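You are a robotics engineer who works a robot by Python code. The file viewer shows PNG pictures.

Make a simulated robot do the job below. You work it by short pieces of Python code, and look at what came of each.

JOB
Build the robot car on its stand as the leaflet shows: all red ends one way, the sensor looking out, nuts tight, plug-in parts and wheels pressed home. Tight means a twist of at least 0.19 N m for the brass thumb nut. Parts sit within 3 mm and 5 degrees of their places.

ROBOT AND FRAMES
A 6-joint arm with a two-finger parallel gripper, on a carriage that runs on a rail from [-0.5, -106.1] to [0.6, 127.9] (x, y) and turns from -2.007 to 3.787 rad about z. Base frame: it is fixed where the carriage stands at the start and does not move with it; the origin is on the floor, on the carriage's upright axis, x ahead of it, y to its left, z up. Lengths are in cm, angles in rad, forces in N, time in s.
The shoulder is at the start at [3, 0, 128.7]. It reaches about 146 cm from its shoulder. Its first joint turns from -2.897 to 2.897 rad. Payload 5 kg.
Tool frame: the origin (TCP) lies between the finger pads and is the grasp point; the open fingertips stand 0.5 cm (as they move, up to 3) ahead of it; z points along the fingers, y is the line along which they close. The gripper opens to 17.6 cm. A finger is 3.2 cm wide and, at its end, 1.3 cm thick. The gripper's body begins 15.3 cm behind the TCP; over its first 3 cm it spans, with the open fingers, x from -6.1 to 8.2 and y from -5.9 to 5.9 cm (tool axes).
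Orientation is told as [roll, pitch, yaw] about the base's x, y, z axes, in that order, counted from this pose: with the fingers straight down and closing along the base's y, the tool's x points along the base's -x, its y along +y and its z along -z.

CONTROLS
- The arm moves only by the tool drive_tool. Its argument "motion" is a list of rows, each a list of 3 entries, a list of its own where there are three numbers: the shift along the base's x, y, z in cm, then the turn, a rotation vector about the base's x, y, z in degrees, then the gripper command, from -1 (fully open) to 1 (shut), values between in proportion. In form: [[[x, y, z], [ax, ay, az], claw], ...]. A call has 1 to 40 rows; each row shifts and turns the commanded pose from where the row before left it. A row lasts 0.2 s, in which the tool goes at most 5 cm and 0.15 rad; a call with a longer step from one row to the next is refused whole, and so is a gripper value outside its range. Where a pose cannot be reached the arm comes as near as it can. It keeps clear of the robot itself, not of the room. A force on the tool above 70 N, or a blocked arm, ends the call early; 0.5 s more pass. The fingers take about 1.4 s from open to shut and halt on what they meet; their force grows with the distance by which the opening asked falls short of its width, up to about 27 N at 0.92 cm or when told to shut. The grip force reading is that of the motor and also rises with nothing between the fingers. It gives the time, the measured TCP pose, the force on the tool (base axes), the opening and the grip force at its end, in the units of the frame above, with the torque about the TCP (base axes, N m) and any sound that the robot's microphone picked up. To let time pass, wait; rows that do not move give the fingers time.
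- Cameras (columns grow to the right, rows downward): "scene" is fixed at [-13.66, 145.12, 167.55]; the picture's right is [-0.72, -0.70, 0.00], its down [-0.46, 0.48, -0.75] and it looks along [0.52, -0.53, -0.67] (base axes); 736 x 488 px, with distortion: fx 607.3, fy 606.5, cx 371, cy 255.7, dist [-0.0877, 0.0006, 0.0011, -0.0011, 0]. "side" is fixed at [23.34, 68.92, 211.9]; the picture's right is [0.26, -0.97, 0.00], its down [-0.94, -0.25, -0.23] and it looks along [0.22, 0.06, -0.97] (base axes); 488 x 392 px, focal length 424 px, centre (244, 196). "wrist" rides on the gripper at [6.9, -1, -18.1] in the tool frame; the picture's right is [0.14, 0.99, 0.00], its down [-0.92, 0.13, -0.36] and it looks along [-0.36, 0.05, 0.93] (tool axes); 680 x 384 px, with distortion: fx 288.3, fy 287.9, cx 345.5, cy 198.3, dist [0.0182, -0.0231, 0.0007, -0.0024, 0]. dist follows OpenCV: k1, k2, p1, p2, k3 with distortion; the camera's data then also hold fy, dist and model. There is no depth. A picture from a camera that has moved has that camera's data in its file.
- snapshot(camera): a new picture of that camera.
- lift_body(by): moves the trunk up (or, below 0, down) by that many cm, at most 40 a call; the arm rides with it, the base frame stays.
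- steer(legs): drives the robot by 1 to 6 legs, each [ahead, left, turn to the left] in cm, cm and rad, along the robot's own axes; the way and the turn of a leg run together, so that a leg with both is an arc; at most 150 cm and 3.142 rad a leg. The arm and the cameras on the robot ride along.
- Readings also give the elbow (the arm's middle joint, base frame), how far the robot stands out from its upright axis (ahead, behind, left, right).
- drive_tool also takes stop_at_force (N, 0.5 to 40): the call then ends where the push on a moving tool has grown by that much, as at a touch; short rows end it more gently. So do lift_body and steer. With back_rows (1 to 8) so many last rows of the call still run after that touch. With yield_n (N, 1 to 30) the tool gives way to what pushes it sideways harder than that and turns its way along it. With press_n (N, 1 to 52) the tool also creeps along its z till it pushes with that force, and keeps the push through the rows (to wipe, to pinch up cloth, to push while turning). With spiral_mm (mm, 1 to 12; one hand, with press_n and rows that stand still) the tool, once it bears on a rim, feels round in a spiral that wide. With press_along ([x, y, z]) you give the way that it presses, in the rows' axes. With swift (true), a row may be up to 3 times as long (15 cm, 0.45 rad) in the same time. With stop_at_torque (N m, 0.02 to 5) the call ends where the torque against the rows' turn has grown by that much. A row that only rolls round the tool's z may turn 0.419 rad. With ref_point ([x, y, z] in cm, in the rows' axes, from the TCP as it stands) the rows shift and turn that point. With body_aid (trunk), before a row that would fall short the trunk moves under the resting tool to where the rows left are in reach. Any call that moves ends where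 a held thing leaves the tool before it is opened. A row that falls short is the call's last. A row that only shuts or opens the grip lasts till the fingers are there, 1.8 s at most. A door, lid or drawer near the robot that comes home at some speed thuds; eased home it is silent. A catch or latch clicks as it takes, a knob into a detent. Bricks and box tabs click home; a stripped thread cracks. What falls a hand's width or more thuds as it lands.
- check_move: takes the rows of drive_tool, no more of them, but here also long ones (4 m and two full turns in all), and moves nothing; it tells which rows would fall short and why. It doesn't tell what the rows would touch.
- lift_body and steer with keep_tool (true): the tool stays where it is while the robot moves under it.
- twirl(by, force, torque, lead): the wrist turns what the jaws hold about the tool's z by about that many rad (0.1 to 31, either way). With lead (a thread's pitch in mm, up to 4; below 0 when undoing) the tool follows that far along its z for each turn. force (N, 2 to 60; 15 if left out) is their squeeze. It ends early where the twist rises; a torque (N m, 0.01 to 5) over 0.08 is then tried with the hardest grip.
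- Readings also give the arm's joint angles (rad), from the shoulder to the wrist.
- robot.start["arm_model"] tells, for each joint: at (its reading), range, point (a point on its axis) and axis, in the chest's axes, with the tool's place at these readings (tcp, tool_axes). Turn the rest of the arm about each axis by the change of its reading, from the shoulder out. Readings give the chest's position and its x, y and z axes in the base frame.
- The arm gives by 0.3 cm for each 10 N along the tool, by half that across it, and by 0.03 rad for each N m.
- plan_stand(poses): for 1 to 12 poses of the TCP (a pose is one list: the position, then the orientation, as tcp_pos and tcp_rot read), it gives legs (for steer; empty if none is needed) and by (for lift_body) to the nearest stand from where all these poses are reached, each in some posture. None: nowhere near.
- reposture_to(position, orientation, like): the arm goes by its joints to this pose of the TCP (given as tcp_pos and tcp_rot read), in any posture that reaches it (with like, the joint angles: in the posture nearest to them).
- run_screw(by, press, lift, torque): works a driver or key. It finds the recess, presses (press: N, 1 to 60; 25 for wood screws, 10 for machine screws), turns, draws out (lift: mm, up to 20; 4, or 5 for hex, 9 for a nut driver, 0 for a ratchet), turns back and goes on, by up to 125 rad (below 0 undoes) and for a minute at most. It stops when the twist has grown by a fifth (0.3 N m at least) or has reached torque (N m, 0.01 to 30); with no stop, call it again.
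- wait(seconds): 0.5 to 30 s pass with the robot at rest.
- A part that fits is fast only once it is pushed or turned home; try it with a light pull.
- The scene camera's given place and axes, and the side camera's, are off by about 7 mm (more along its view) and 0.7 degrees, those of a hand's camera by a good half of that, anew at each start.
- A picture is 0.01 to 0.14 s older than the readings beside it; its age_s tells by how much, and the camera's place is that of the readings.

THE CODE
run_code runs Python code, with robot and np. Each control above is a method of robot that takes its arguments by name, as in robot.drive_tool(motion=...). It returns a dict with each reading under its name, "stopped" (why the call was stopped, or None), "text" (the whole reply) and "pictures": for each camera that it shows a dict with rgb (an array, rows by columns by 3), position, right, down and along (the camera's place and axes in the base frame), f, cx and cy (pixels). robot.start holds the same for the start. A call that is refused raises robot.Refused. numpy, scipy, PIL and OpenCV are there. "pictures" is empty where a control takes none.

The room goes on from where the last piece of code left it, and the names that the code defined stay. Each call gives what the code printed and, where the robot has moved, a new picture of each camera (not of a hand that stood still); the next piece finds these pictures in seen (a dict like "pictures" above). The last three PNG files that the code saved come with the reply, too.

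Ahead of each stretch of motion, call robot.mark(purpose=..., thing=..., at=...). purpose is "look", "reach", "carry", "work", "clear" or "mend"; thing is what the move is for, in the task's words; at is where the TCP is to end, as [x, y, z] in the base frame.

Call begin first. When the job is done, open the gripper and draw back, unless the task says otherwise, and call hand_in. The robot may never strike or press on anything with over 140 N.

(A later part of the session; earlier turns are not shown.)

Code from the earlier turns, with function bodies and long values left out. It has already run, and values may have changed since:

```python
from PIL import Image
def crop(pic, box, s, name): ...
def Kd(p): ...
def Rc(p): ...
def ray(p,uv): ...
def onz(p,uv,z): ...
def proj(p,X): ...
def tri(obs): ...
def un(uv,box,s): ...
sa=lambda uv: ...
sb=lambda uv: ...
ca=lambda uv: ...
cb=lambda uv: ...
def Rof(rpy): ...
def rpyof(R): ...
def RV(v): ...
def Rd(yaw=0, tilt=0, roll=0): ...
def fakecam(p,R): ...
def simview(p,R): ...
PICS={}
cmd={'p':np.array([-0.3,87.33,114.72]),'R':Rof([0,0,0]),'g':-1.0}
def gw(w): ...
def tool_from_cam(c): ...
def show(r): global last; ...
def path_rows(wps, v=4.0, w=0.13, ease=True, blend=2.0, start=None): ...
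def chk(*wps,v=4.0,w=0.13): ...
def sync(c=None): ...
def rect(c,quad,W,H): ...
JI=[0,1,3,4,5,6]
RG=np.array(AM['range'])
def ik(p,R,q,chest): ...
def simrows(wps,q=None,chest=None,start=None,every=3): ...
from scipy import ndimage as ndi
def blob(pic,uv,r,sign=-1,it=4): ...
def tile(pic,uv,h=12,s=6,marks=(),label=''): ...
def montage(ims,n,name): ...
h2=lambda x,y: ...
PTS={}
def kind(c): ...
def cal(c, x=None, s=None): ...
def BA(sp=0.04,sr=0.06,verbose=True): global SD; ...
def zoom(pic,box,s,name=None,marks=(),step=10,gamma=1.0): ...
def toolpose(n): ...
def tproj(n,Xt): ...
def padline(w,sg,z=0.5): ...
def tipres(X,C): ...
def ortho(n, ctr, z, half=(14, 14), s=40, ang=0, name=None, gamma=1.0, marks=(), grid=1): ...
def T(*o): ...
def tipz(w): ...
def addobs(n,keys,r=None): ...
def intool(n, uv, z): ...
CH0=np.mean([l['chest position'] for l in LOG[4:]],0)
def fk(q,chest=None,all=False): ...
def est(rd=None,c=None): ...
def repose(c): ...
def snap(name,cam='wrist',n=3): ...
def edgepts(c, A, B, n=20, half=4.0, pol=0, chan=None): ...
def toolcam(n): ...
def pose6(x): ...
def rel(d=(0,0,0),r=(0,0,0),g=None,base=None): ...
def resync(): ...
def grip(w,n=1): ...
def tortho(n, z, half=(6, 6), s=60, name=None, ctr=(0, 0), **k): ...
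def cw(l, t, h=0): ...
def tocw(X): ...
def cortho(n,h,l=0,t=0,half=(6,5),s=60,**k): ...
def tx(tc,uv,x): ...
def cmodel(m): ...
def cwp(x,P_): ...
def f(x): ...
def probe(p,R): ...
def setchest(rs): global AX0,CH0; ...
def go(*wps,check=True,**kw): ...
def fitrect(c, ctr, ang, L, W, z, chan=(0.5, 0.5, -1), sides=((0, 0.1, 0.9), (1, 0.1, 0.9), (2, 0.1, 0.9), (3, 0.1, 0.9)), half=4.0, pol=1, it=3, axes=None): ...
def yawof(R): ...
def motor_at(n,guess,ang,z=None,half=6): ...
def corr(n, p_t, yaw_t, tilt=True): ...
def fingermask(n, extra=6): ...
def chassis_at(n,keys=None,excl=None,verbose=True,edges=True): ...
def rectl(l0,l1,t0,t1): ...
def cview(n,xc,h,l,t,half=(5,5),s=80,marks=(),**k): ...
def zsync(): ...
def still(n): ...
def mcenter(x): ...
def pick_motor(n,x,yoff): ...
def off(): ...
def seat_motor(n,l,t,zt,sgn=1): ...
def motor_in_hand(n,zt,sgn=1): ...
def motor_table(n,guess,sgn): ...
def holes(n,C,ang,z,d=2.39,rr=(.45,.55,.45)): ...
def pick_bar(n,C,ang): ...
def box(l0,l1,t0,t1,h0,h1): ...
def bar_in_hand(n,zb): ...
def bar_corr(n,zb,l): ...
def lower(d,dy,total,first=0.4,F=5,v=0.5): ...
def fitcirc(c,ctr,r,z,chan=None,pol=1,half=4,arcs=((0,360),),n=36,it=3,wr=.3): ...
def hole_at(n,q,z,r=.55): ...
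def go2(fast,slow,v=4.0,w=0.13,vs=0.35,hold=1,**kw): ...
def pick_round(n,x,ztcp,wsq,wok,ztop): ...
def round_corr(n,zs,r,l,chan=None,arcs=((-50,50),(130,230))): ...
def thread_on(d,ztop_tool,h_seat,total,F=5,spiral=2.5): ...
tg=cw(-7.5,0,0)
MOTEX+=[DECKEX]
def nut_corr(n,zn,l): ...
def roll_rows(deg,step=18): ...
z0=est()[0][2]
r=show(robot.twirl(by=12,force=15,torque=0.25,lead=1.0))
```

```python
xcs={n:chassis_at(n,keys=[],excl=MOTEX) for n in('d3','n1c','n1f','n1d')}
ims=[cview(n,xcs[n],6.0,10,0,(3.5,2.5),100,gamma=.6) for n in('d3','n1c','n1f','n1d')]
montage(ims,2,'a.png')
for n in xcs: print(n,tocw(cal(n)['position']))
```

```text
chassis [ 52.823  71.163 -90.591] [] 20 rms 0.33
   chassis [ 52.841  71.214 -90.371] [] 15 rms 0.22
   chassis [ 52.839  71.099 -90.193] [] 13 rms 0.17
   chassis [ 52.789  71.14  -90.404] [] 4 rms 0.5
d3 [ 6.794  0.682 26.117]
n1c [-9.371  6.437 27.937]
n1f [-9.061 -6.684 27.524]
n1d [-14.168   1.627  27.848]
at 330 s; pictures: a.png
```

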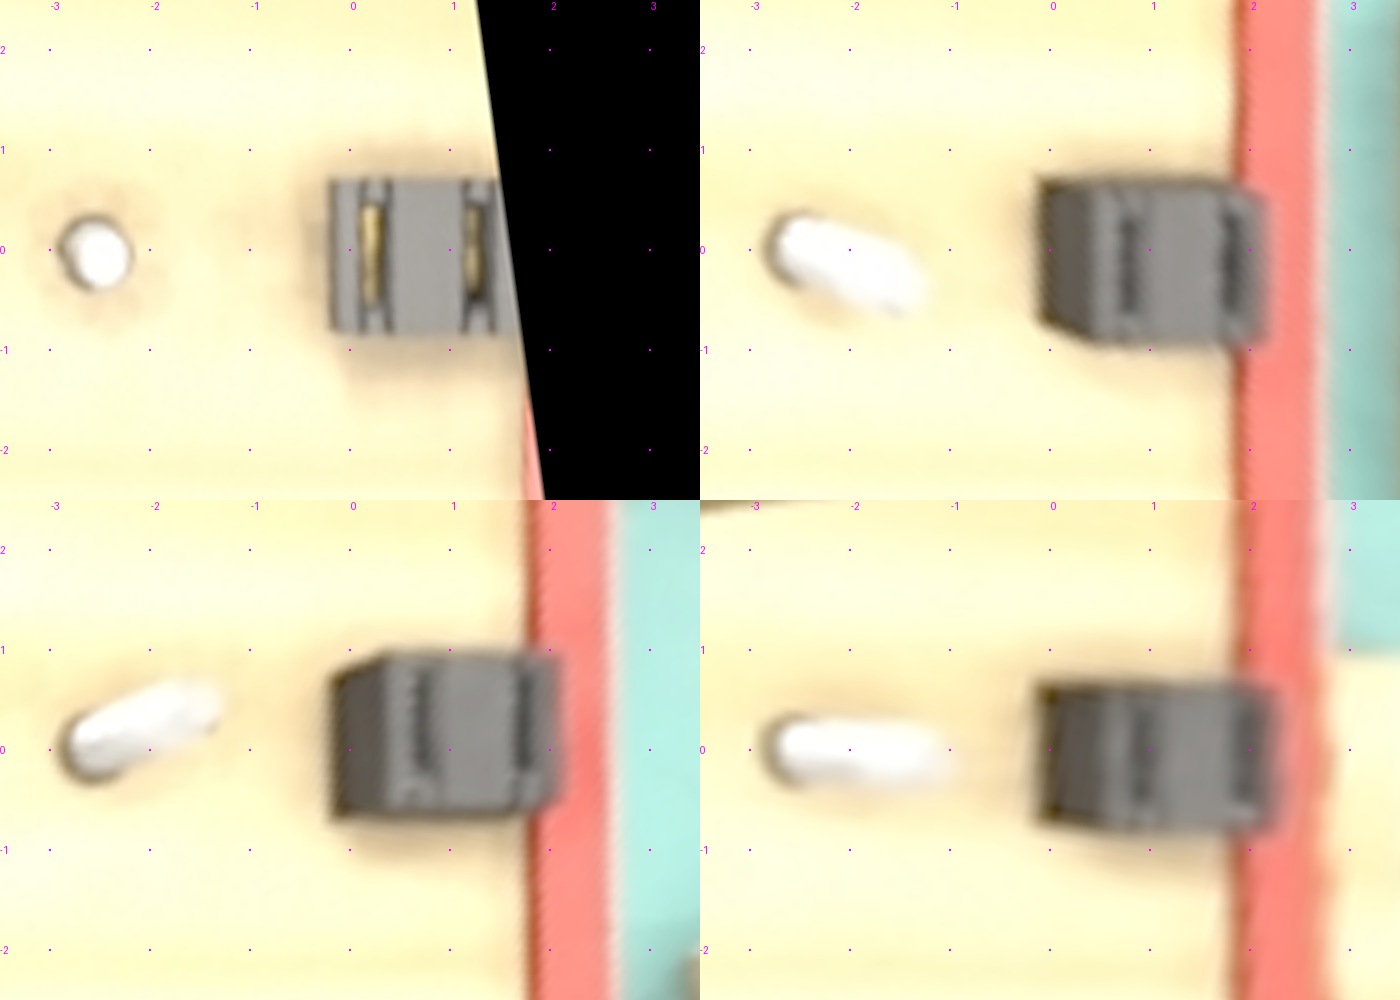

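```python
q=PTS['nut2'][:2]; yw=172
robot.mark(purpose='clear',thing='first nut',at=[52.85,78.6,97.5])
robot.mark(purpose='reach',thing='second brass thumb nut',at=[*q.round(2),83.7])
go(rel([0,0,2.0]),([57,72,97.5],Rd(60),gw(4)),([62.6,59,94],Rd(150),None),([62.1,57.4,90],Rd(yw),None),([*q,85.8],Rd(yw),None),v=3.5,w=0.145,hold=1)
c=snap('n2a')
X,b=hole_at('n2a',q,81.2); x,e,Q=fitcirc(cal('n2a'),X,1.28,81.2,chan=(.5,.5,-1)); print(X,x,e)
ortho('n2a',x[:2],81.2,(2,2),150,name='b.png',gamma=1.5,grid=0)
def flats(n,x,z):
    c=cal(n); I=c['rgb'].astype(float)@np.array([.5,.5,-1]); an=np.radians(np.arange(0,360,2.)); rr=np.arange(1.0,1.6,.01); R_=[]
    for a in an:
        u=proj(c,np.c_[x[0]+rr*np.cos(a),x[1]+rr*np.sin(a),np.full(len(rr),z)]); pr=ndi.map_coordinates(I,[u[:,1],u[:,0]],order=3)
        R_.append(rr[np.argmin(ndi.gaussian_filter1d(pr,4,order=1))])
    ph=np.angle((np.array(R_)*np.exp(12j*an)).sum())/12; return (np.degrees(ph)+15)%30
print('flat normal',flats('n2a',x,81.2),'check nut1',flats('n1a',[66.492,67.795],81.2))
```

```text
t 335.8 p [61.85, 57.48, 85.9] rpy [  0.2   0.1 172.1] F [-0.1, -0.5, -0.4] T [-0.02, 0.0, -0.02] w 3.91 ff 0.0 stop None
   | joints allow a turn about the tool's z of: [5.76, -0.175]
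   err [-0.18  0.05  0.1 ] [-0.19 -0.09  0.06] q [0.52, 0.494, 0.0, 2.164, -0.005, 0.482, -2.805]
   est tcp [61.941 57.458 85.945] rpy [  0.115   0.113 172.145]
[62.094 57.407 81.2  ] [62.088 57.425  1.275] 0.18
flat normal 6.665695807490726 check nut1 24.8893711659261
at 336 s; pictures: scene, wrist, side, b.png
```

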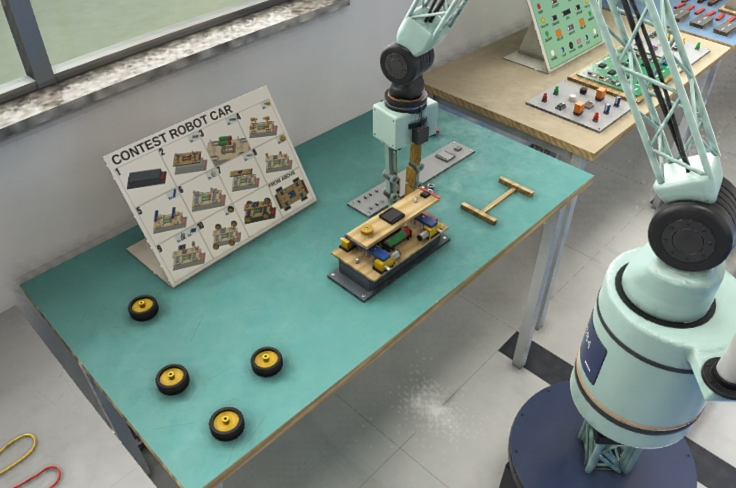

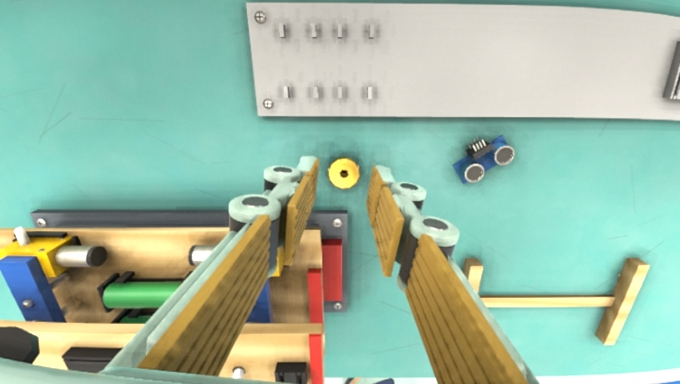

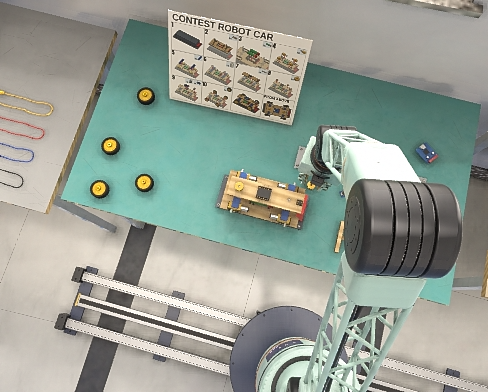

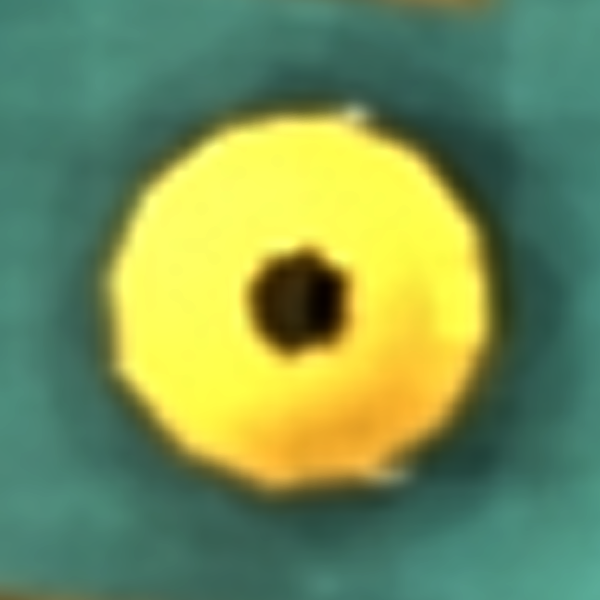

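```python
zn=pick_round('n2a',x,83.72,1.4,(2.3,2.8),81.2); o=off(); print(zn,o)
tg=cw(7.5,0,0)
robot.mark(purpose='carry',thing='second nut onto the front thread',at=[*tg[:2].round(2),95.7])
go2([rel([0.2,0,8]),([59,59.5,97.6],Rd(176),None),([tg[0]+o[0],tg[1]+o[1],97.9],Rd(178),None)],[([tg[0]+o[0],tg[1]+o[1],96.85+o[2]],None,None)],v=3.5)
c=snap('n2b'); d=nut_corr('n2b',zn,7.5)
zoom('n2b',(290,110,400,230),5,'b.png',marks=[(proj(cal('n2b'),[cw(7.5,0,6),cw(7.5,0,7.23)]),'red')])
```

```text
t 336.9 p [62.33, 57.34, 83.7] rpy [  0.2   0.1 171.9] F [0.4, 0.0, -0.7] T [-0.01, 0.04, 0.01] w 3.91 ff 0.1 stop None
   | joints allow a turn about the tool's z of: [5.76, -0.175]
   err [ 0.15 -0.05  0.13] [-0.19 -0.09 -0.06] q [0.522, 0.529, 0.0, 2.171, -0.003, 0.44, -2.805]
t 337.7 p [62.3, 57.35, 83.7] rpy [  0.2   0.1 171.9] F [0.5, -0.2, 0.2] T [0.01, 0.01, -0.02] w 2.58 ff 26.1 stop None
   | mean force: [0.03, 0.01, -0.33] | joints allow a turn about the tool's z of: [5.76, -0.175]
2.4327581793663597 [ 0.013  0.013 -0.058]
t 340.5 p [52.79, 63.8, 96.82] rpy [  0.1   0.1 177.8] F [-0.5, 0.3, -0.4] T [-0.04, -0.03, 0.01] w 2.58 ff 27.0 stop None
   | joints allow a turn about the tool's z of: [5.76, -0.175]
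   err [0.06 0.09 0.04] q [0.372, 0.271, 0.0, 2.229, -0.003, 0.641, -2.754]
   est tcp [52.801 63.728 96.824] rpy [  0.092   0.053 177.709]
   chassis [ 52.84   71.127 -90.269] [] 8 rms 0.19
   held [52.752 63.719  0.352] 0.19 in tool [-0.051  0.006  2.433] corr [ 0.052 -0.09   0.   ] gap 0.4609533468309337
at 341 s; pictures: scene, wrist, side, b.png
```

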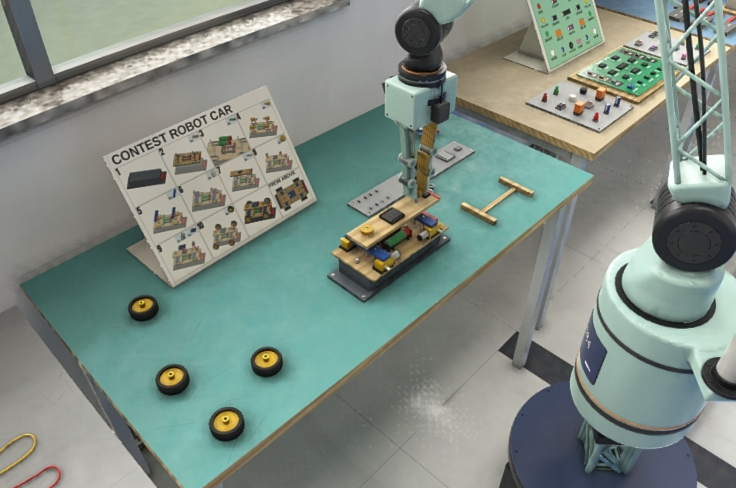

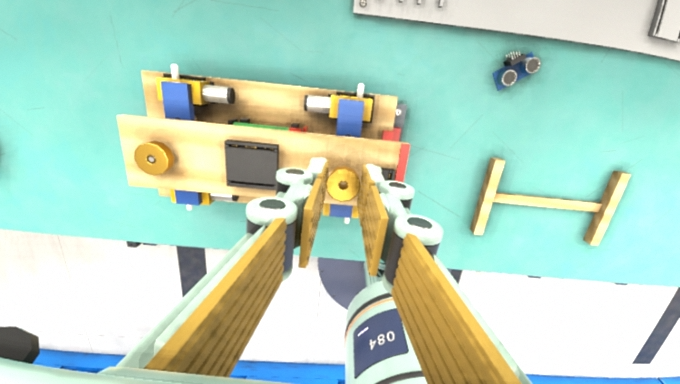

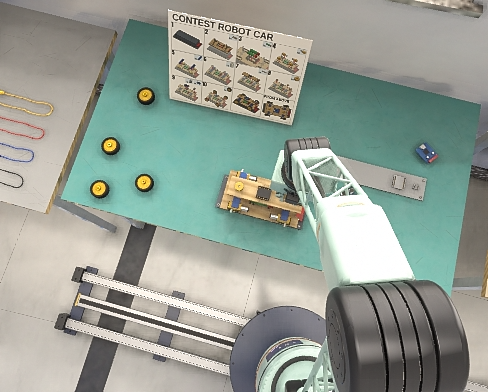

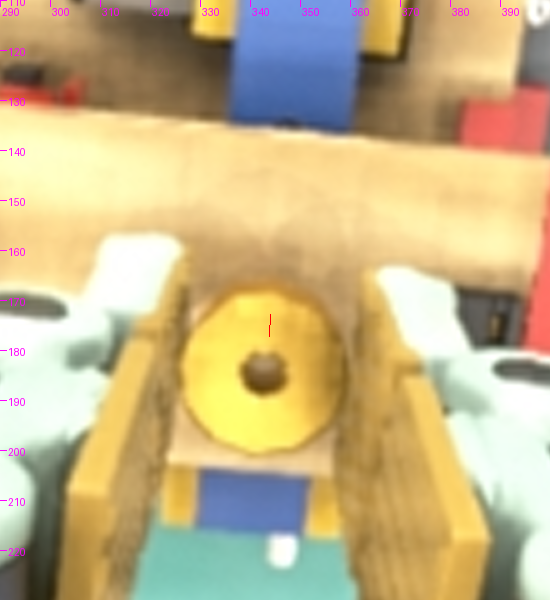

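```python
lower(d*0.7,0,1.6,first=0.15,F=3,v=0.2); gp=est()[0][2]-zn-1.3-92.63; print('nut bottom over rod top',gp)
if gp<-0.6:
    robot.mark(purpose='work',thing='screw the second nut down',at=[*tg[:2].round(2),95.2])
    z0=est()[0][2]
    r=show(robot.drive_tool(motion=still(2)+roll_rows(300),press_n=3,stop_at_torque=0.15)); resync()
    print('sank',z0-est()[0][2],r['joint angles'])
c=snap('n2c'); zoom('n2c',(310,150,380,220),6,'b.png')
```

```text
t 342.0 p [52.97, 63.7, 96.46] rpy [  0.1   0.1 177.8] F [-0.5, -0.6, 0.6] T [0.02, 0.0, 0.0] w 2.58 ff 26.9 stop stopped in row 5: the force on the tool changed by as much as was asked; the commanded pose now lies on the row's line, as far along as the tool got
   | joints allow a turn about the tool's z of: [5.76, -0.175] | stopped in row 5: the force on the tool changed by as much as was asked; the commanded pose now lies on the row's line, as far along as the tool got
   err [0.15 0.11 1.27] [-0.12 -0.11 -0.21] q [0.372, 0.276, 0.0, 2.232, -0.005, 0.632, -2.756]
nut bottom over rod top 0.10473164352846709
   est tcp [52.934 63.666 96.462] rpy [  0.116   0.119 177.807]
at 342 s; pictures: scene, wrist, side, b.png
```

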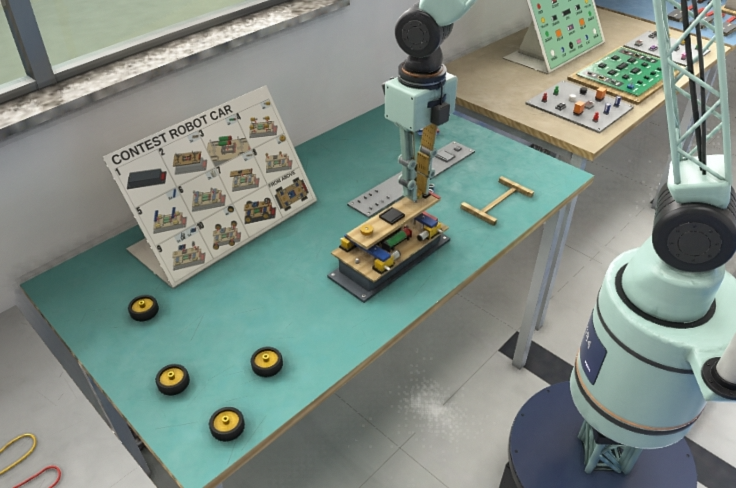

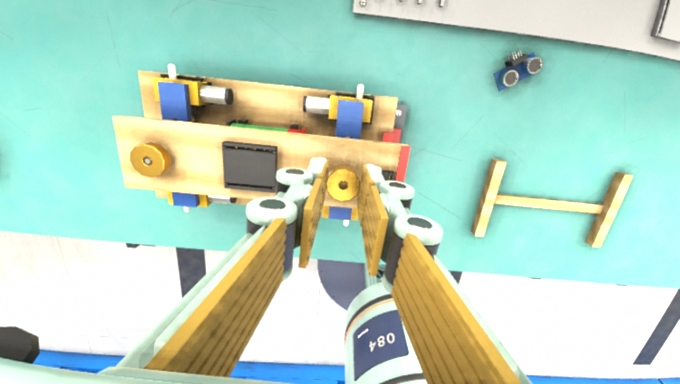

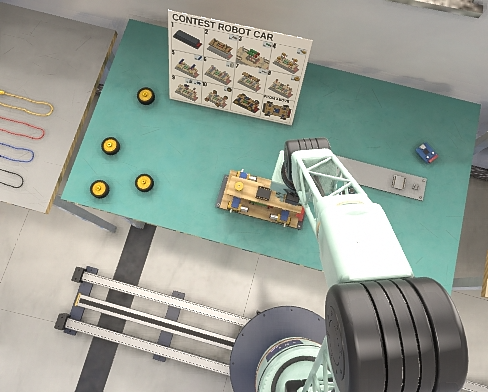

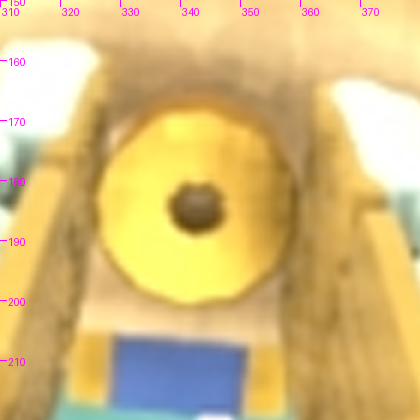

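```python
r=show(robot.drive_tool(motion=still(3),press_n=4,spiral_mm=2.5)); resync(); gp=est()[0][2]-zn-1.3-92.63; print('nut bottom over rod top',gp)
c=snap('n2c'); ims=[zoom('n2c',(310,150,380,220),6)]
if gp<-0.6:
    robot.mark(purpose='work',thing='screw the second nut down',at=[*tg[:2].round(2),95.2])
    z0=est()[0][2]
    r=show(robot.drive_tool(motion=still(2)+roll_rows(300),press_n=3,stop_at_torque=0.15)); resync()
    print('sank',z0-est()[0][2],r['joint angles'])
    c=snap('n2d'); ims.append(zoom('n2d',(310,150,380,220),6))
montage(ims,2,'b.png')
```

```text
t 347.1 p [53.05, 63.52, 95.53] rpy [ -0.1  -0.1 178.5] F [-0.3, 4.5, -0.7] T [0.12, 0.06, 0.03] w 2.58 ff 26.6 stop stopped in row 3: it sank and bears again, or is held from two sides; the commanded pose is now the measured one
   | mean force: [0.03, -0.08, 2.04] | joints allow a turn about the tool's z of: [5.76, -0.175] | the tool went since the first touch: [0.11, -0.07, -0.01] | stopped in row 3: it sank and bears again, or is held from two sides; the commanded pose is now the measured one
nut bottom over rod top -0.8300059007802219
   est tcp [53.012 63.613 95.524] rpy [ -0.028  -0.087 178.375]
t 352.9 p [53.05, 63.7, 95.38] rpy [  -0.1    0.  -121.6] F [-3.2, 7.2, -0.7] T [0.06, 0.08, -0.01] w 2.58 ff 26.7 stop None
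   | joints allow a turn about the tool's z of: [0.524, -5.411]
sank 0.08562039078115902 [0.377, 0.291, 0.0, 2.238, 0.003, 0.616, 2.459]
   est tcp [52.996 63.648 95.442] rpy [  -0.189   -0.054 -121.642]
at 353 s; pictures: scene, wrist, side, b.png
```

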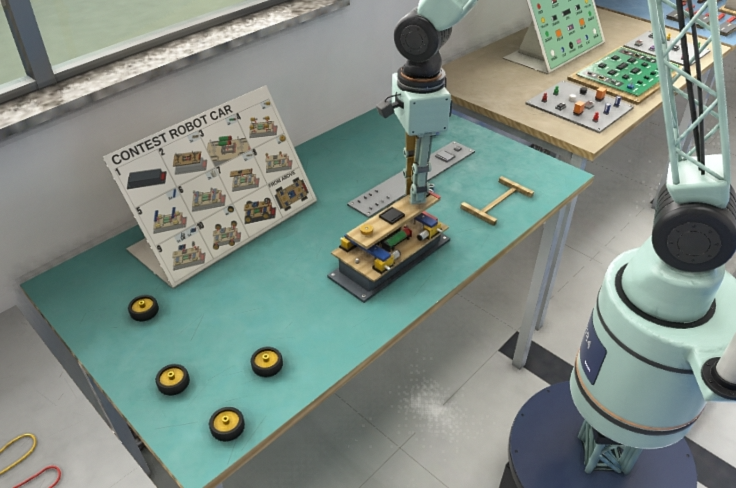

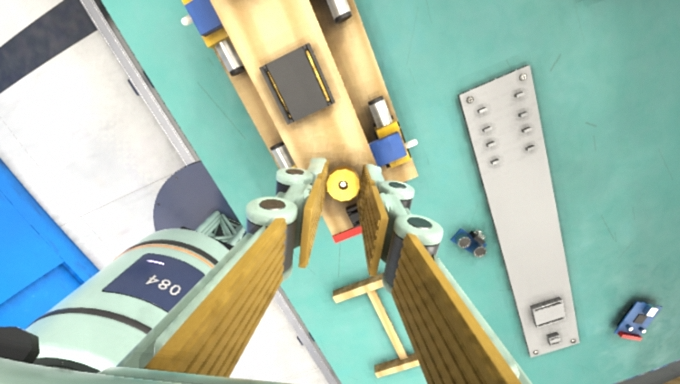

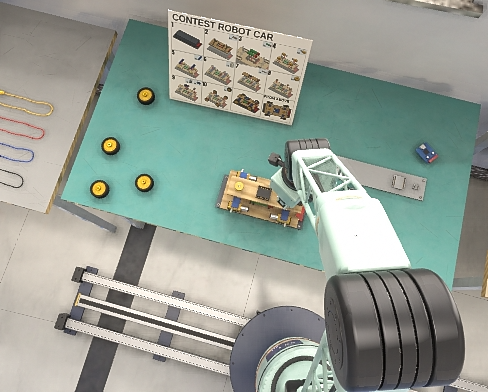

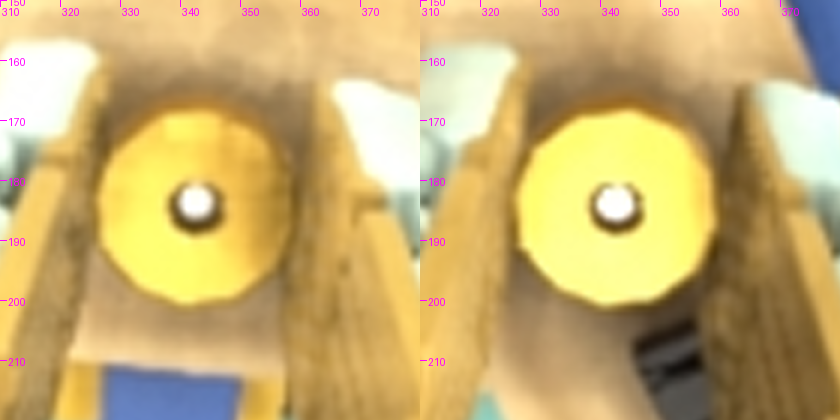

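```python
go(rel([-0.07,0.11,0.1]),hold=2)
r=show(robot.twirl(by=31,force=15,torque=0.25,lead=1.0)); resync(); cmd['g']=gw(r['width']); tot=r['fingers rolled']
if not r['stopped']:
    print(est()[0]); r=show(robot.twirl(by=12,force=15,torque=0.25,lead=1.0)); resync(); cmd['g']=gw(r['width']); tot+=r['fingers rolled']
print('rolled',tot,r['joint angles'])
c=snap('n2e'); zoom('n2e',(300,140,390,230),6,'b.png')
s=snap('sc11','scene',3); zoom('sc11',(380,160,460,240),10,'a.png')
```

```text
t 353.6 p [52.83, 63.67, 95.43] rpy [   0.1   -0.1 -121.6] F [-0.7, 0.9, -3.0] T [0.02, -0.05, -0.03] w 2.58 ff 26.8 stop None
   | mean force: [-0.44, 1.77, -2.94] | joints allow a turn about the tool's z of: [0.524, -5.411]
   err [-0.1  -0.07 -0.12] [-0.1  -0.18 -0.01] q [0.372, 0.29, 0.0, 2.241, -0.003, 0.611, 2.468]
t 418.0 p [52.75, 63.64, 95.21] rpy [  -0.1   -0.9 -132.7] F [-0.5, 0.0, 0.5] T [0.0, 0.01, -0.01] w 3.87 ff 0.1 stop None
   | mean force: [-0.14, -0.08, -0.05] | fingers rolled: 19.024 | strokes: 7
[52.735 63.714 95.157]
t 439.8 p [52.88, 63.73, 95.07] rpy [ -0.7  -0.5 -65.9] F [-0.1, 0.1, -0.4] T [0.01, 0.01, -0.01] w 3.91 ff 0.0 stop the twist at the wrist rose to the torque asked for
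   | mean force: [0.14, 0.01, -0.25] | fingers rolled: 2.583 | strokes: 3 | stopped: the twist at the wrist rose to the torque asked for
rolled 21.607 [0.367, 0.298, 0.0, 2.239, -0.019, 0.614, 1.515]
   est tcp [52.87  63.709 95.059] rpy [ -0.614  -0.576 -65.937]
at 440 s; pictures: scene, wrist, side, b.png, a.png
```

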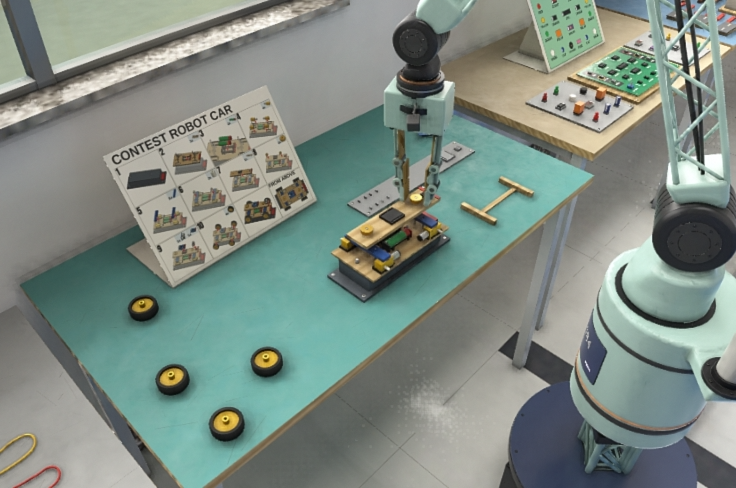

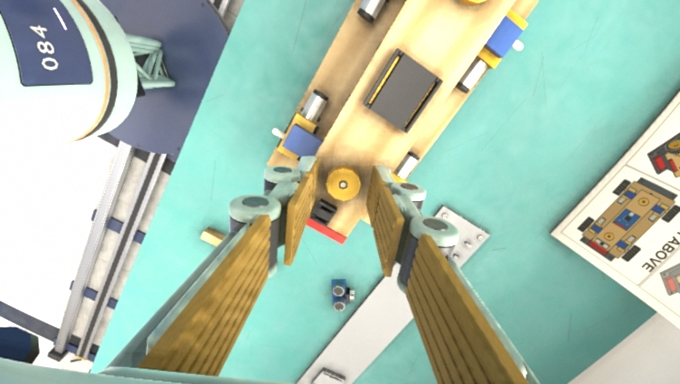

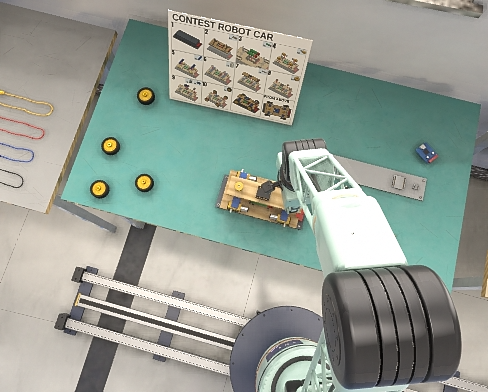

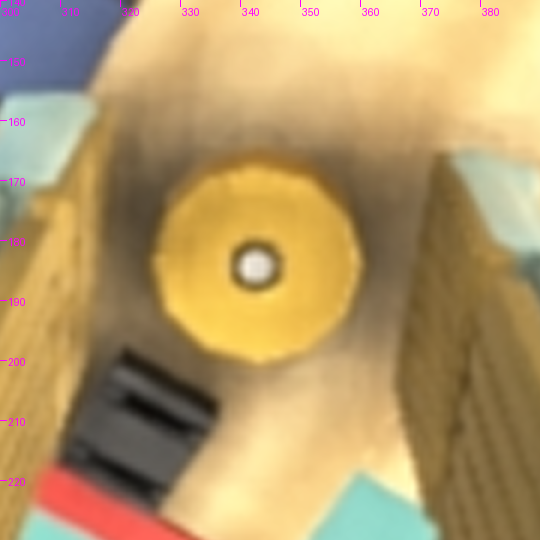

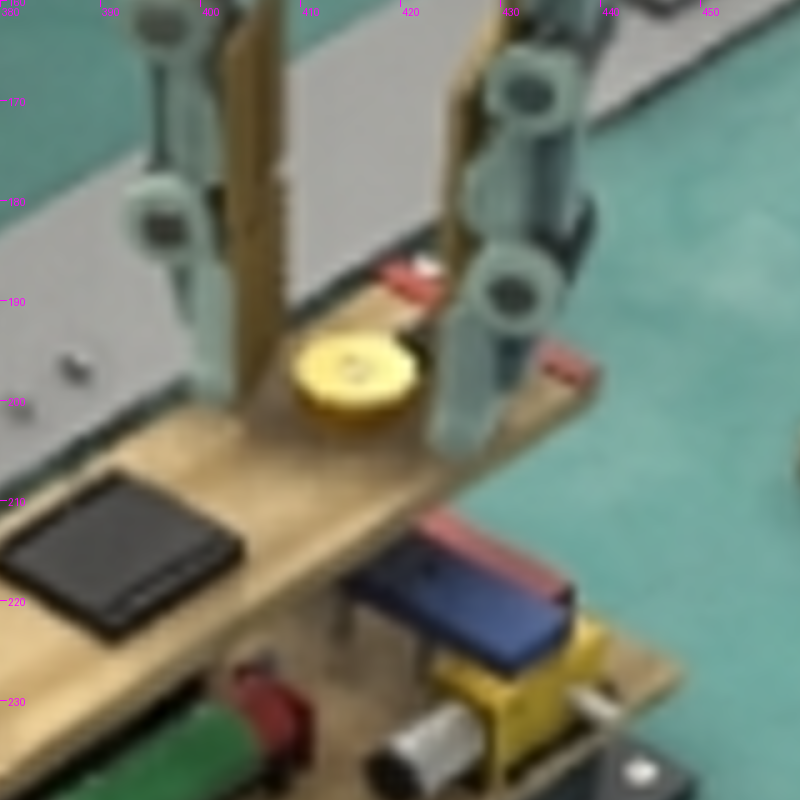

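```python
ims=[]
for n in('ch1','ch2','ch3','n2a','n2b','m1e','m3bx','d0','n1a','b2c','way2','s2c'):
    u=proj(cal(n),[63,45.9,80.8])[0]; dist=np.linalg.norm(cal(n)['position']-[63,45.9,80.8]); h=int(3.6*288/dist*1.15)
    im=tile(PICS[n],u,h,8,label=n+' '+str(np.round(cal(n)['position']-[63,45.9,80.8]))).resize((340,340),Image.LANCZOS); ims.append(im)
montage(ims,4,'a.png')
montage([ortho(n,(63,45.9),80.6,(3.5,3.5),65,ang=-56,gamma=.7) for n in('ch2','n2a','n2b','d0','m3bx','n1a')],3,'b.png')
montage([ortho(n,(82,22),81.0,(5,5),45,gamma=.8) for n in('ch2','n2d','s2a','b2b','side0','scene0')],3,'c.png')
```

```text
at 440 s; pictures: a.png, b.png, c.png
```

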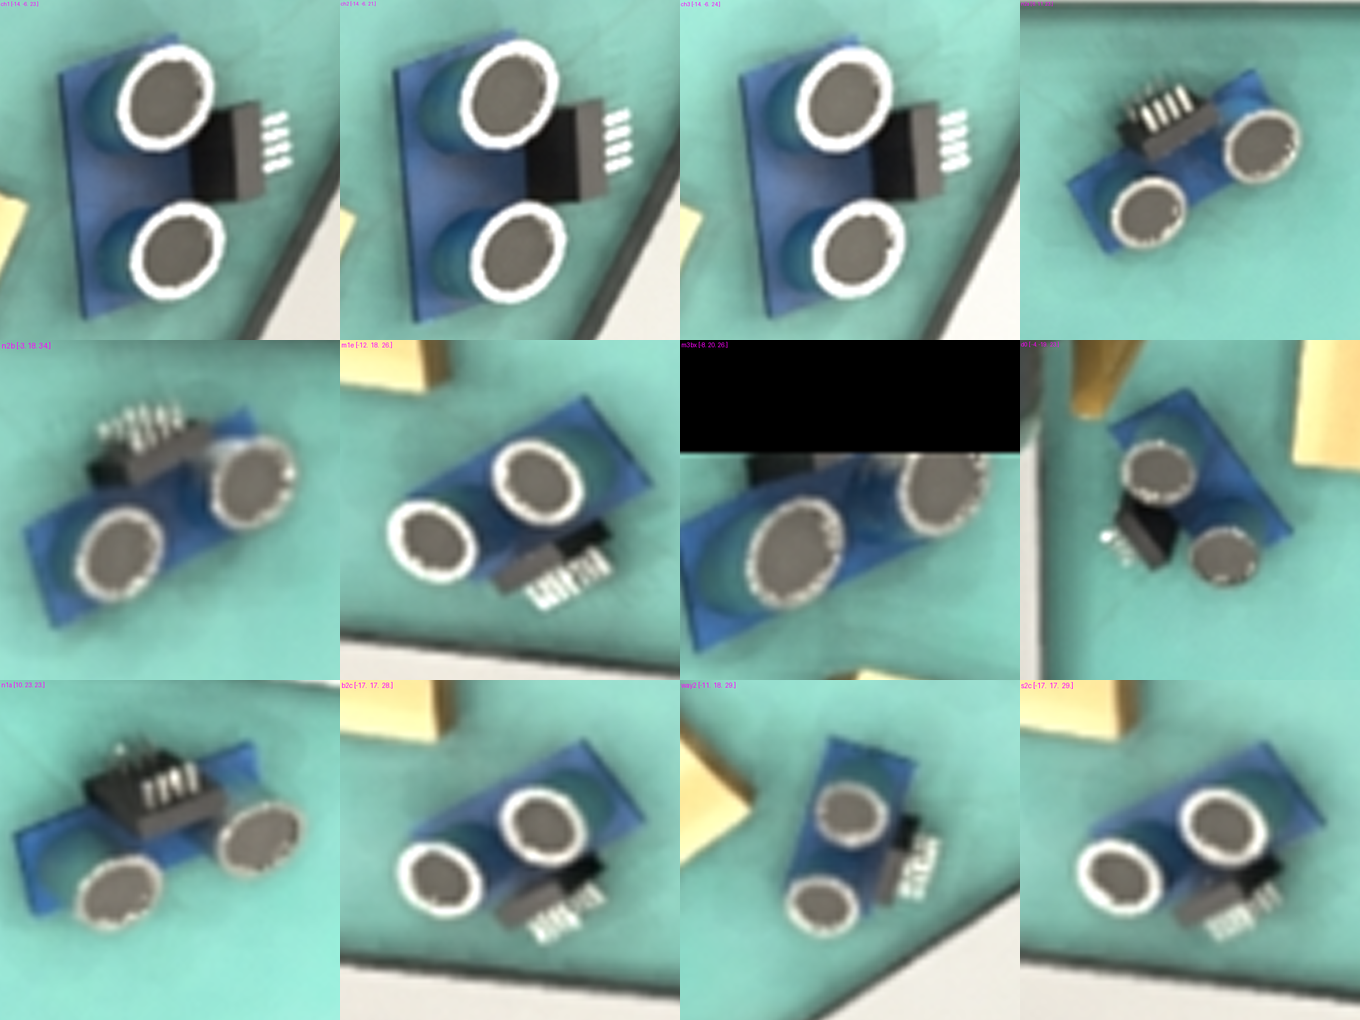

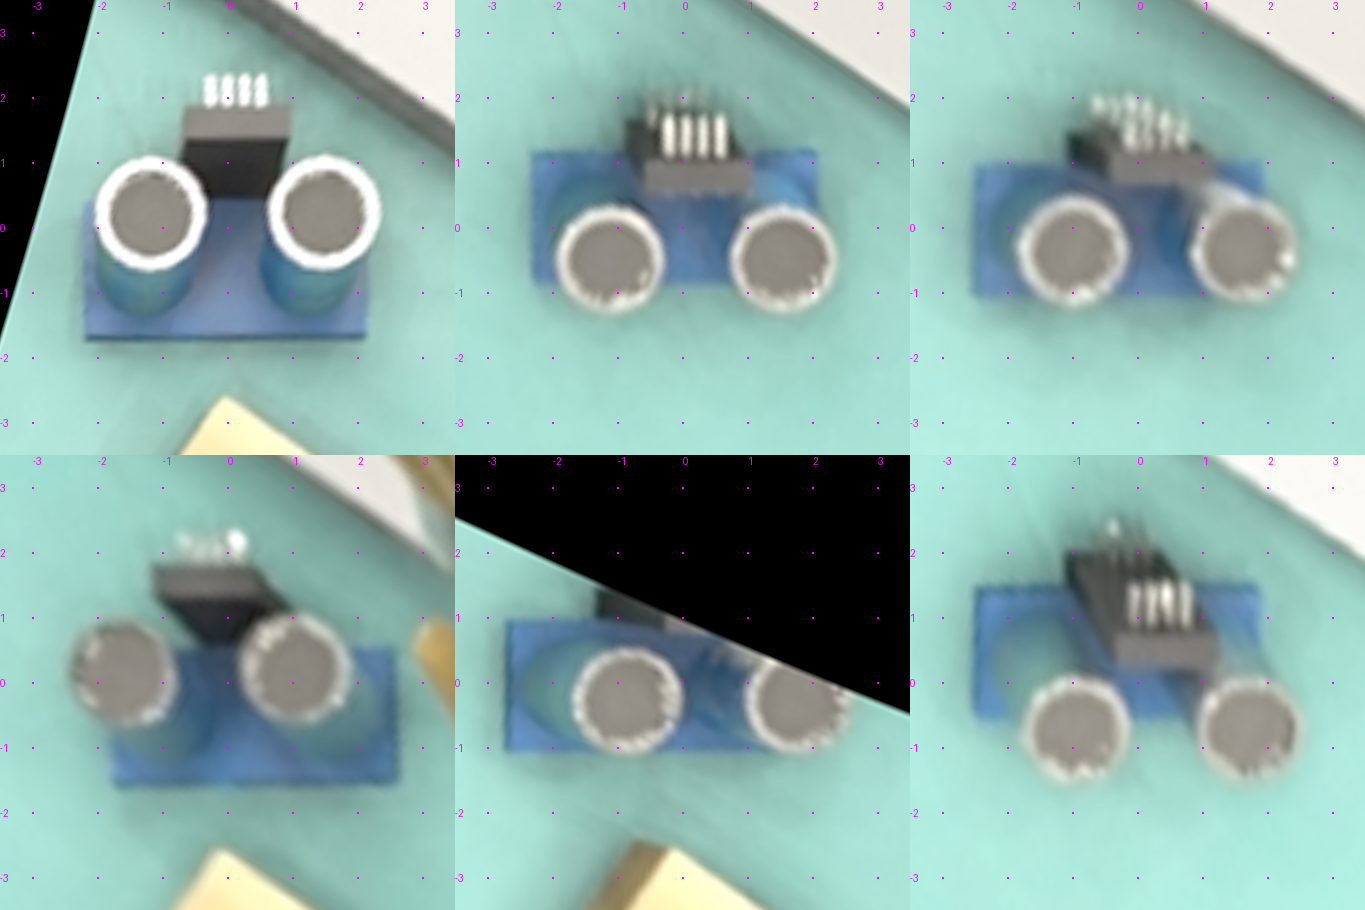

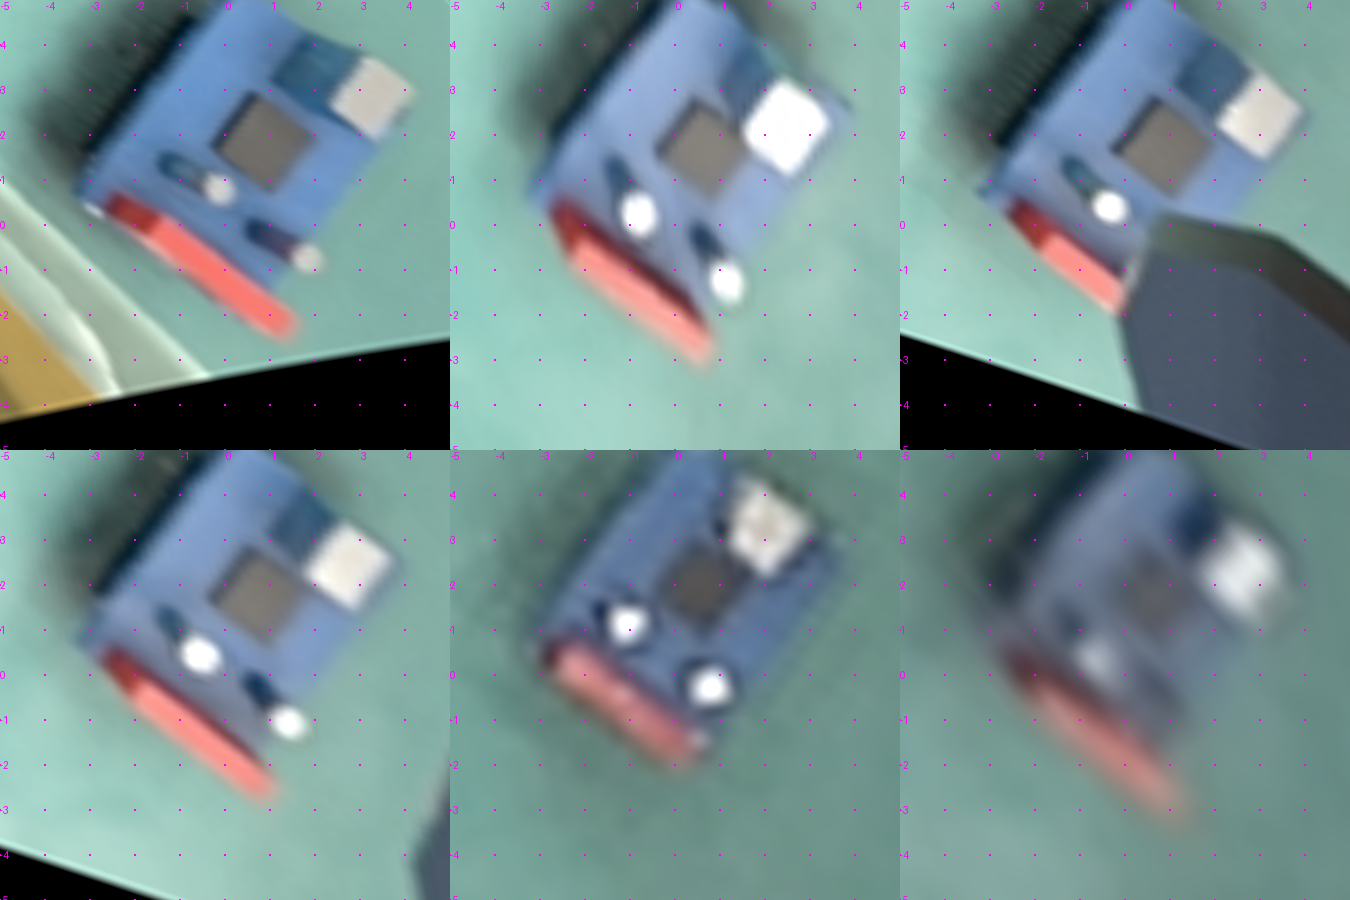

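```python
def o2p(n,px,org,ctr=(63,45.9),z=80.6,half=3.5,s=65,ang=-56):
    u=(px[0]-org[0]+.5)/s-half; v=half-(px[1]-org[1]+.5)/s; a=np.radians(ang)
    return proj(cal(n),[ctr[0]+u*np.cos(a)-v*np.sin(a),ctr[1]+u*np.sin(a)+v*np.cos(a),z])[0]
ORG={'ch2':(0,0),'n2a':(455,0),'n2b':(910,0),'d0':(0,455),'n1a':(910,455)}
FS={'pcbTL':{'ch2':(85,338),'n2a':(532,283),'n1a':(976,720),'d0':(112,785),'n2b':(975,296)},'pcbTR':{'ch2':(366,338),'d0':(399,785)},
'pcbBL':{'ch2':(85,205),'n2a':(532,152),'n1a':(976,589),'n2b':(976,164)},'pcbBR':{'n2a':(816,151),'n1a':(1260,585),'d0':(397,650)},
'eyeL':{'ch2':(151,213),'n2a':(610,259),'n1a':(1077,729),'d0':(124,674),'n2b':(1073,251)},'eyeR':{'ch2':(324,212),'n2a':(783,258),'n1a':(1250,727),'d0':(296,668)},
'hBL':{'ch2':(183,106),'n2a':(644,161),'n1a':(1110,635),'d0':(153,568)},'hBR':{'ch2':(291,106),'n2a':(751,161),'n1a':(1215,635),'d0':(258,568)},
'hTL':{'ch2':(183,138),'n2a':(644,193),'n1a':(1110,668),'d0':(153,597)},'hTR':{'ch2':(290,138),'n2a':(751,193),'n1a':(1217,668)},
'hback':{'n2a':(626,120),'n1a':(1066,552),'n2b':(1068,135)},
'pinL':{'ch2':(210,76),'n2a':(669,116),'n1a':(1134,585)},'pinR':{'ch2':(261,76),'n2a':(720,116),'n1a':(1187,585)}}
a=np.radians(-56); SU=np.array([np.cos(a),np.sin(a),0]); SV=np.array([-np.sin(a),np.cos(a),0])
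for k,o in FS.items():
    X,e=tri([(cal(n),o2p(n,px,ORG[n])) for n,px in o.items()]); d=X-[63,45.9,0]; print(k,np.round([d@SU,d@SV,X[2]],2),e)
```

```text
pcbTL [-2.18 -1.23 79.91] [0.03, 0.02, 0.02, 0.02, 0.02]
pcbTR [ 2.32 -1.2  79.85] [0.02, 0.02]
pcbBL [-2.17  0.85 79.92] [0.01, 0.02, 0.01, 0.01]
pcbBR [ 2.32  0.91 79.94] [0.03, 0.02, 0.01]
eyeL [-1.23 -0.22 81.15] [0.02, 0.0, 0.02, 0.01, 0.03]
eyeR [ 1.37 -0.17 81.17] [0.02, 0.02, 0.02, 0.03]
hBL [-0.75  1.31 81.25] [0.01, 0.01, 0.02, 0.01]
hBR [ 0.84  1.3  81.26] [0.03, 0.02, 0.04, 0.0]
hTL [-0.75  0.84 81.27] [0.01, 0.01, 0.04, 0.03]
hTR [ 0.84  0.82 81.27] [0.01, 0.01, 0.02]
hback [-0.65  1.27 79.73] [0.02, 0.01, 0.01]
pinL [-0.32  1.91 81.09] [0.0, 0.0, 0.0]
pinR [ 0.45  1.91 81.09] [0.01, 0.01, 0.02]
at 440 s; pictures: none, as the robot has not moved
```

```python
def simq(wps,q=None,start=None,every=4,v=4.0,w=0.13):
    q=np.array(last['joint angles']) if q is None else q
    rows,end=path_rows(wps,v,w,start=start); s=start or cmd; p=s['p'].copy();R=s['R'].copy(); mx=0
    for i,r in enumerate(rows):
        p=p+r[0];R=RV(r[1])@R;qn,e=ik(p,R,q,CH0); mx=max(mx,np.abs(qn-q).max()); q=qn
        bad=[j for j in JI if not RG[j][0]<=q[j]<=RG[j][1]]
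        if i%every==0 or i==len(rows)-1: print(i,np.round(p,1),np.round(q[JI],2),'BAD' if bad or e>1e-3 else '',bad or '')
    print('max joint step',round(mx,2)); return q,end
print('board place at yaw -90.5, then sensor')
st={'p':np.array([52.8,71.1,99]),'R':Rd(-90.5),'g':0}; qa,_=ik(st['p'],st['R'],np.array([.25,.3,0,2.17,0,.66,2.04]),CH0)
q1,e1=simq([([62,55,97],Rd(-135,-25),0),([61.3,44.7,86],Rd(-146,-60),0)],qa,st)
q2,e2=simq([([58,50,97],Rd(-208,-15),0),([52.75,58.5,96],Rd(89.5,30),0)],q1,e1)
print('board place at yaw 89.5, then sensor')
st={'p':np.array([52.8,71.1,99]),'R':Rd(89.5),'g':0}; qa,_=ik(st['p'],st['R'],np.array([.25,.3,0,2.17,0,.66,-1.1]),CH0)
q1,e1=simq([([60,57,98],Rd(160,-20),0),([61.3,44.7,86],Rd(214,-60),0)],qa,st)
q2,e2=simq([([58,50,97],Rd(152,-15),0),([52.75,58.5,96],Rd(89.5,30),0)],q1,e1)
```

```text
board place at yaw -90.5, then sensor
0 [53.4 70.1 98.9] [0.28 0.27 2.16 0.03 0.69 2.04]  
4 [58.2 61.7 97.8] [0.54 0.25 2.27 0.41 0.47 1.86]  
8 [61.9 53.1 94.9] [0.81 0.3  2.42 1.51 0.4  0.87]  
12 [61.4 45.6 86.9] [ 1.14  0.66  2.66  2.2   1.1  -0.18] BAD [3]
13 [61.3 44.7 86. ] [ 1.17  0.72  2.67  2.2   1.19 -0.24] BAD [3]
max joint step 0.61
0 [61.2 44.9 86.5] [ 1.14  0.69  2.69  2.26  1.16 -0.19] BAD [3]
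4 [59.9 46.9 90.6] [0.85 0.39 2.69 2.71 0.67 0.2 ] BAD [3]
8 [58.6 49.  94.9] [ 0.6   0.23  2.47  5.15  0.11 -1.62] BAD [4]
12 [57.  51.7 96.8] [ 0.58  0.24  2.29  6.2   0.49 -2.24] BAD [4]
16 [54.9 55.  96.4] [ 0.68  0.27  2.27  6.68  0.63 -2.32] BAD [4]
20 [53.  58.1 96. ] [ 0.78  0.3   2.33  7.08  0.72 -2.35] BAD [4]
21 [52.8 58.5 96. ] [ 0.79  0.31  2.34  7.13  0.73 -2.35] BAD [4]
max joint step 1.73
board place at yaw 89.5, then sensor
0 [53.1 70.5 99. ] [ 0.25  0.28  2.15 -0.02  0.71 -1.13]  
4 [55.8 65.2 98.6] [ 0.28  0.26  2.19 -0.24  0.63 -1.45]  
8 [58.6 59.7 98.2] [ 0.35  0.24  2.27 -0.48  0.48 -1.78]  
12 [60.3 54.3 95.4] [ 0.5   0.24  2.48 -2.06  0.14 -0.73]  
16 [60.8 49.  90.2] [ 0.85  0.45  2.71 -3.61  0.82  0.1 ] BAD [3, 4]
20 [61.3 44.7 86. ] [ 1.17  0.72  2.67 -4.09  1.19 -0.24] BAD [3, 4]
max joint step 1.09
0 [61.2 44.9 86.5] [ 1.14  0.69  2.69 -4.03  1.16 -0.19] BAD [3, 4]
4 [59.9 46.9 90.6] [ 0.85  0.39  2.69 -3.57  0.67  0.2 ] BAD [3, 4]
8 [58.6 49.  94.9] [ 0.6   0.23  2.47 -1.13  0.11 -1.62]  
12 [57.  51.7 96.8] [ 0.58  0.24  2.29 -0.08  0.49 -2.24]  
16 [54.9 55.  96.4] [ 0.68  0.27  2.27  0.4   0.63 -2.32]  
20 [53.  58.1 96. ] [ 0.78  0.3   2.33  0.8   0.72 -2.35]  
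21 [52.8 58.5 96. ] [ 0.79  0.31  2.34  0.85  0.73 -2.35]  
max joint step 1.73
at 440 s; pictures: none, as the robot has not moved
```

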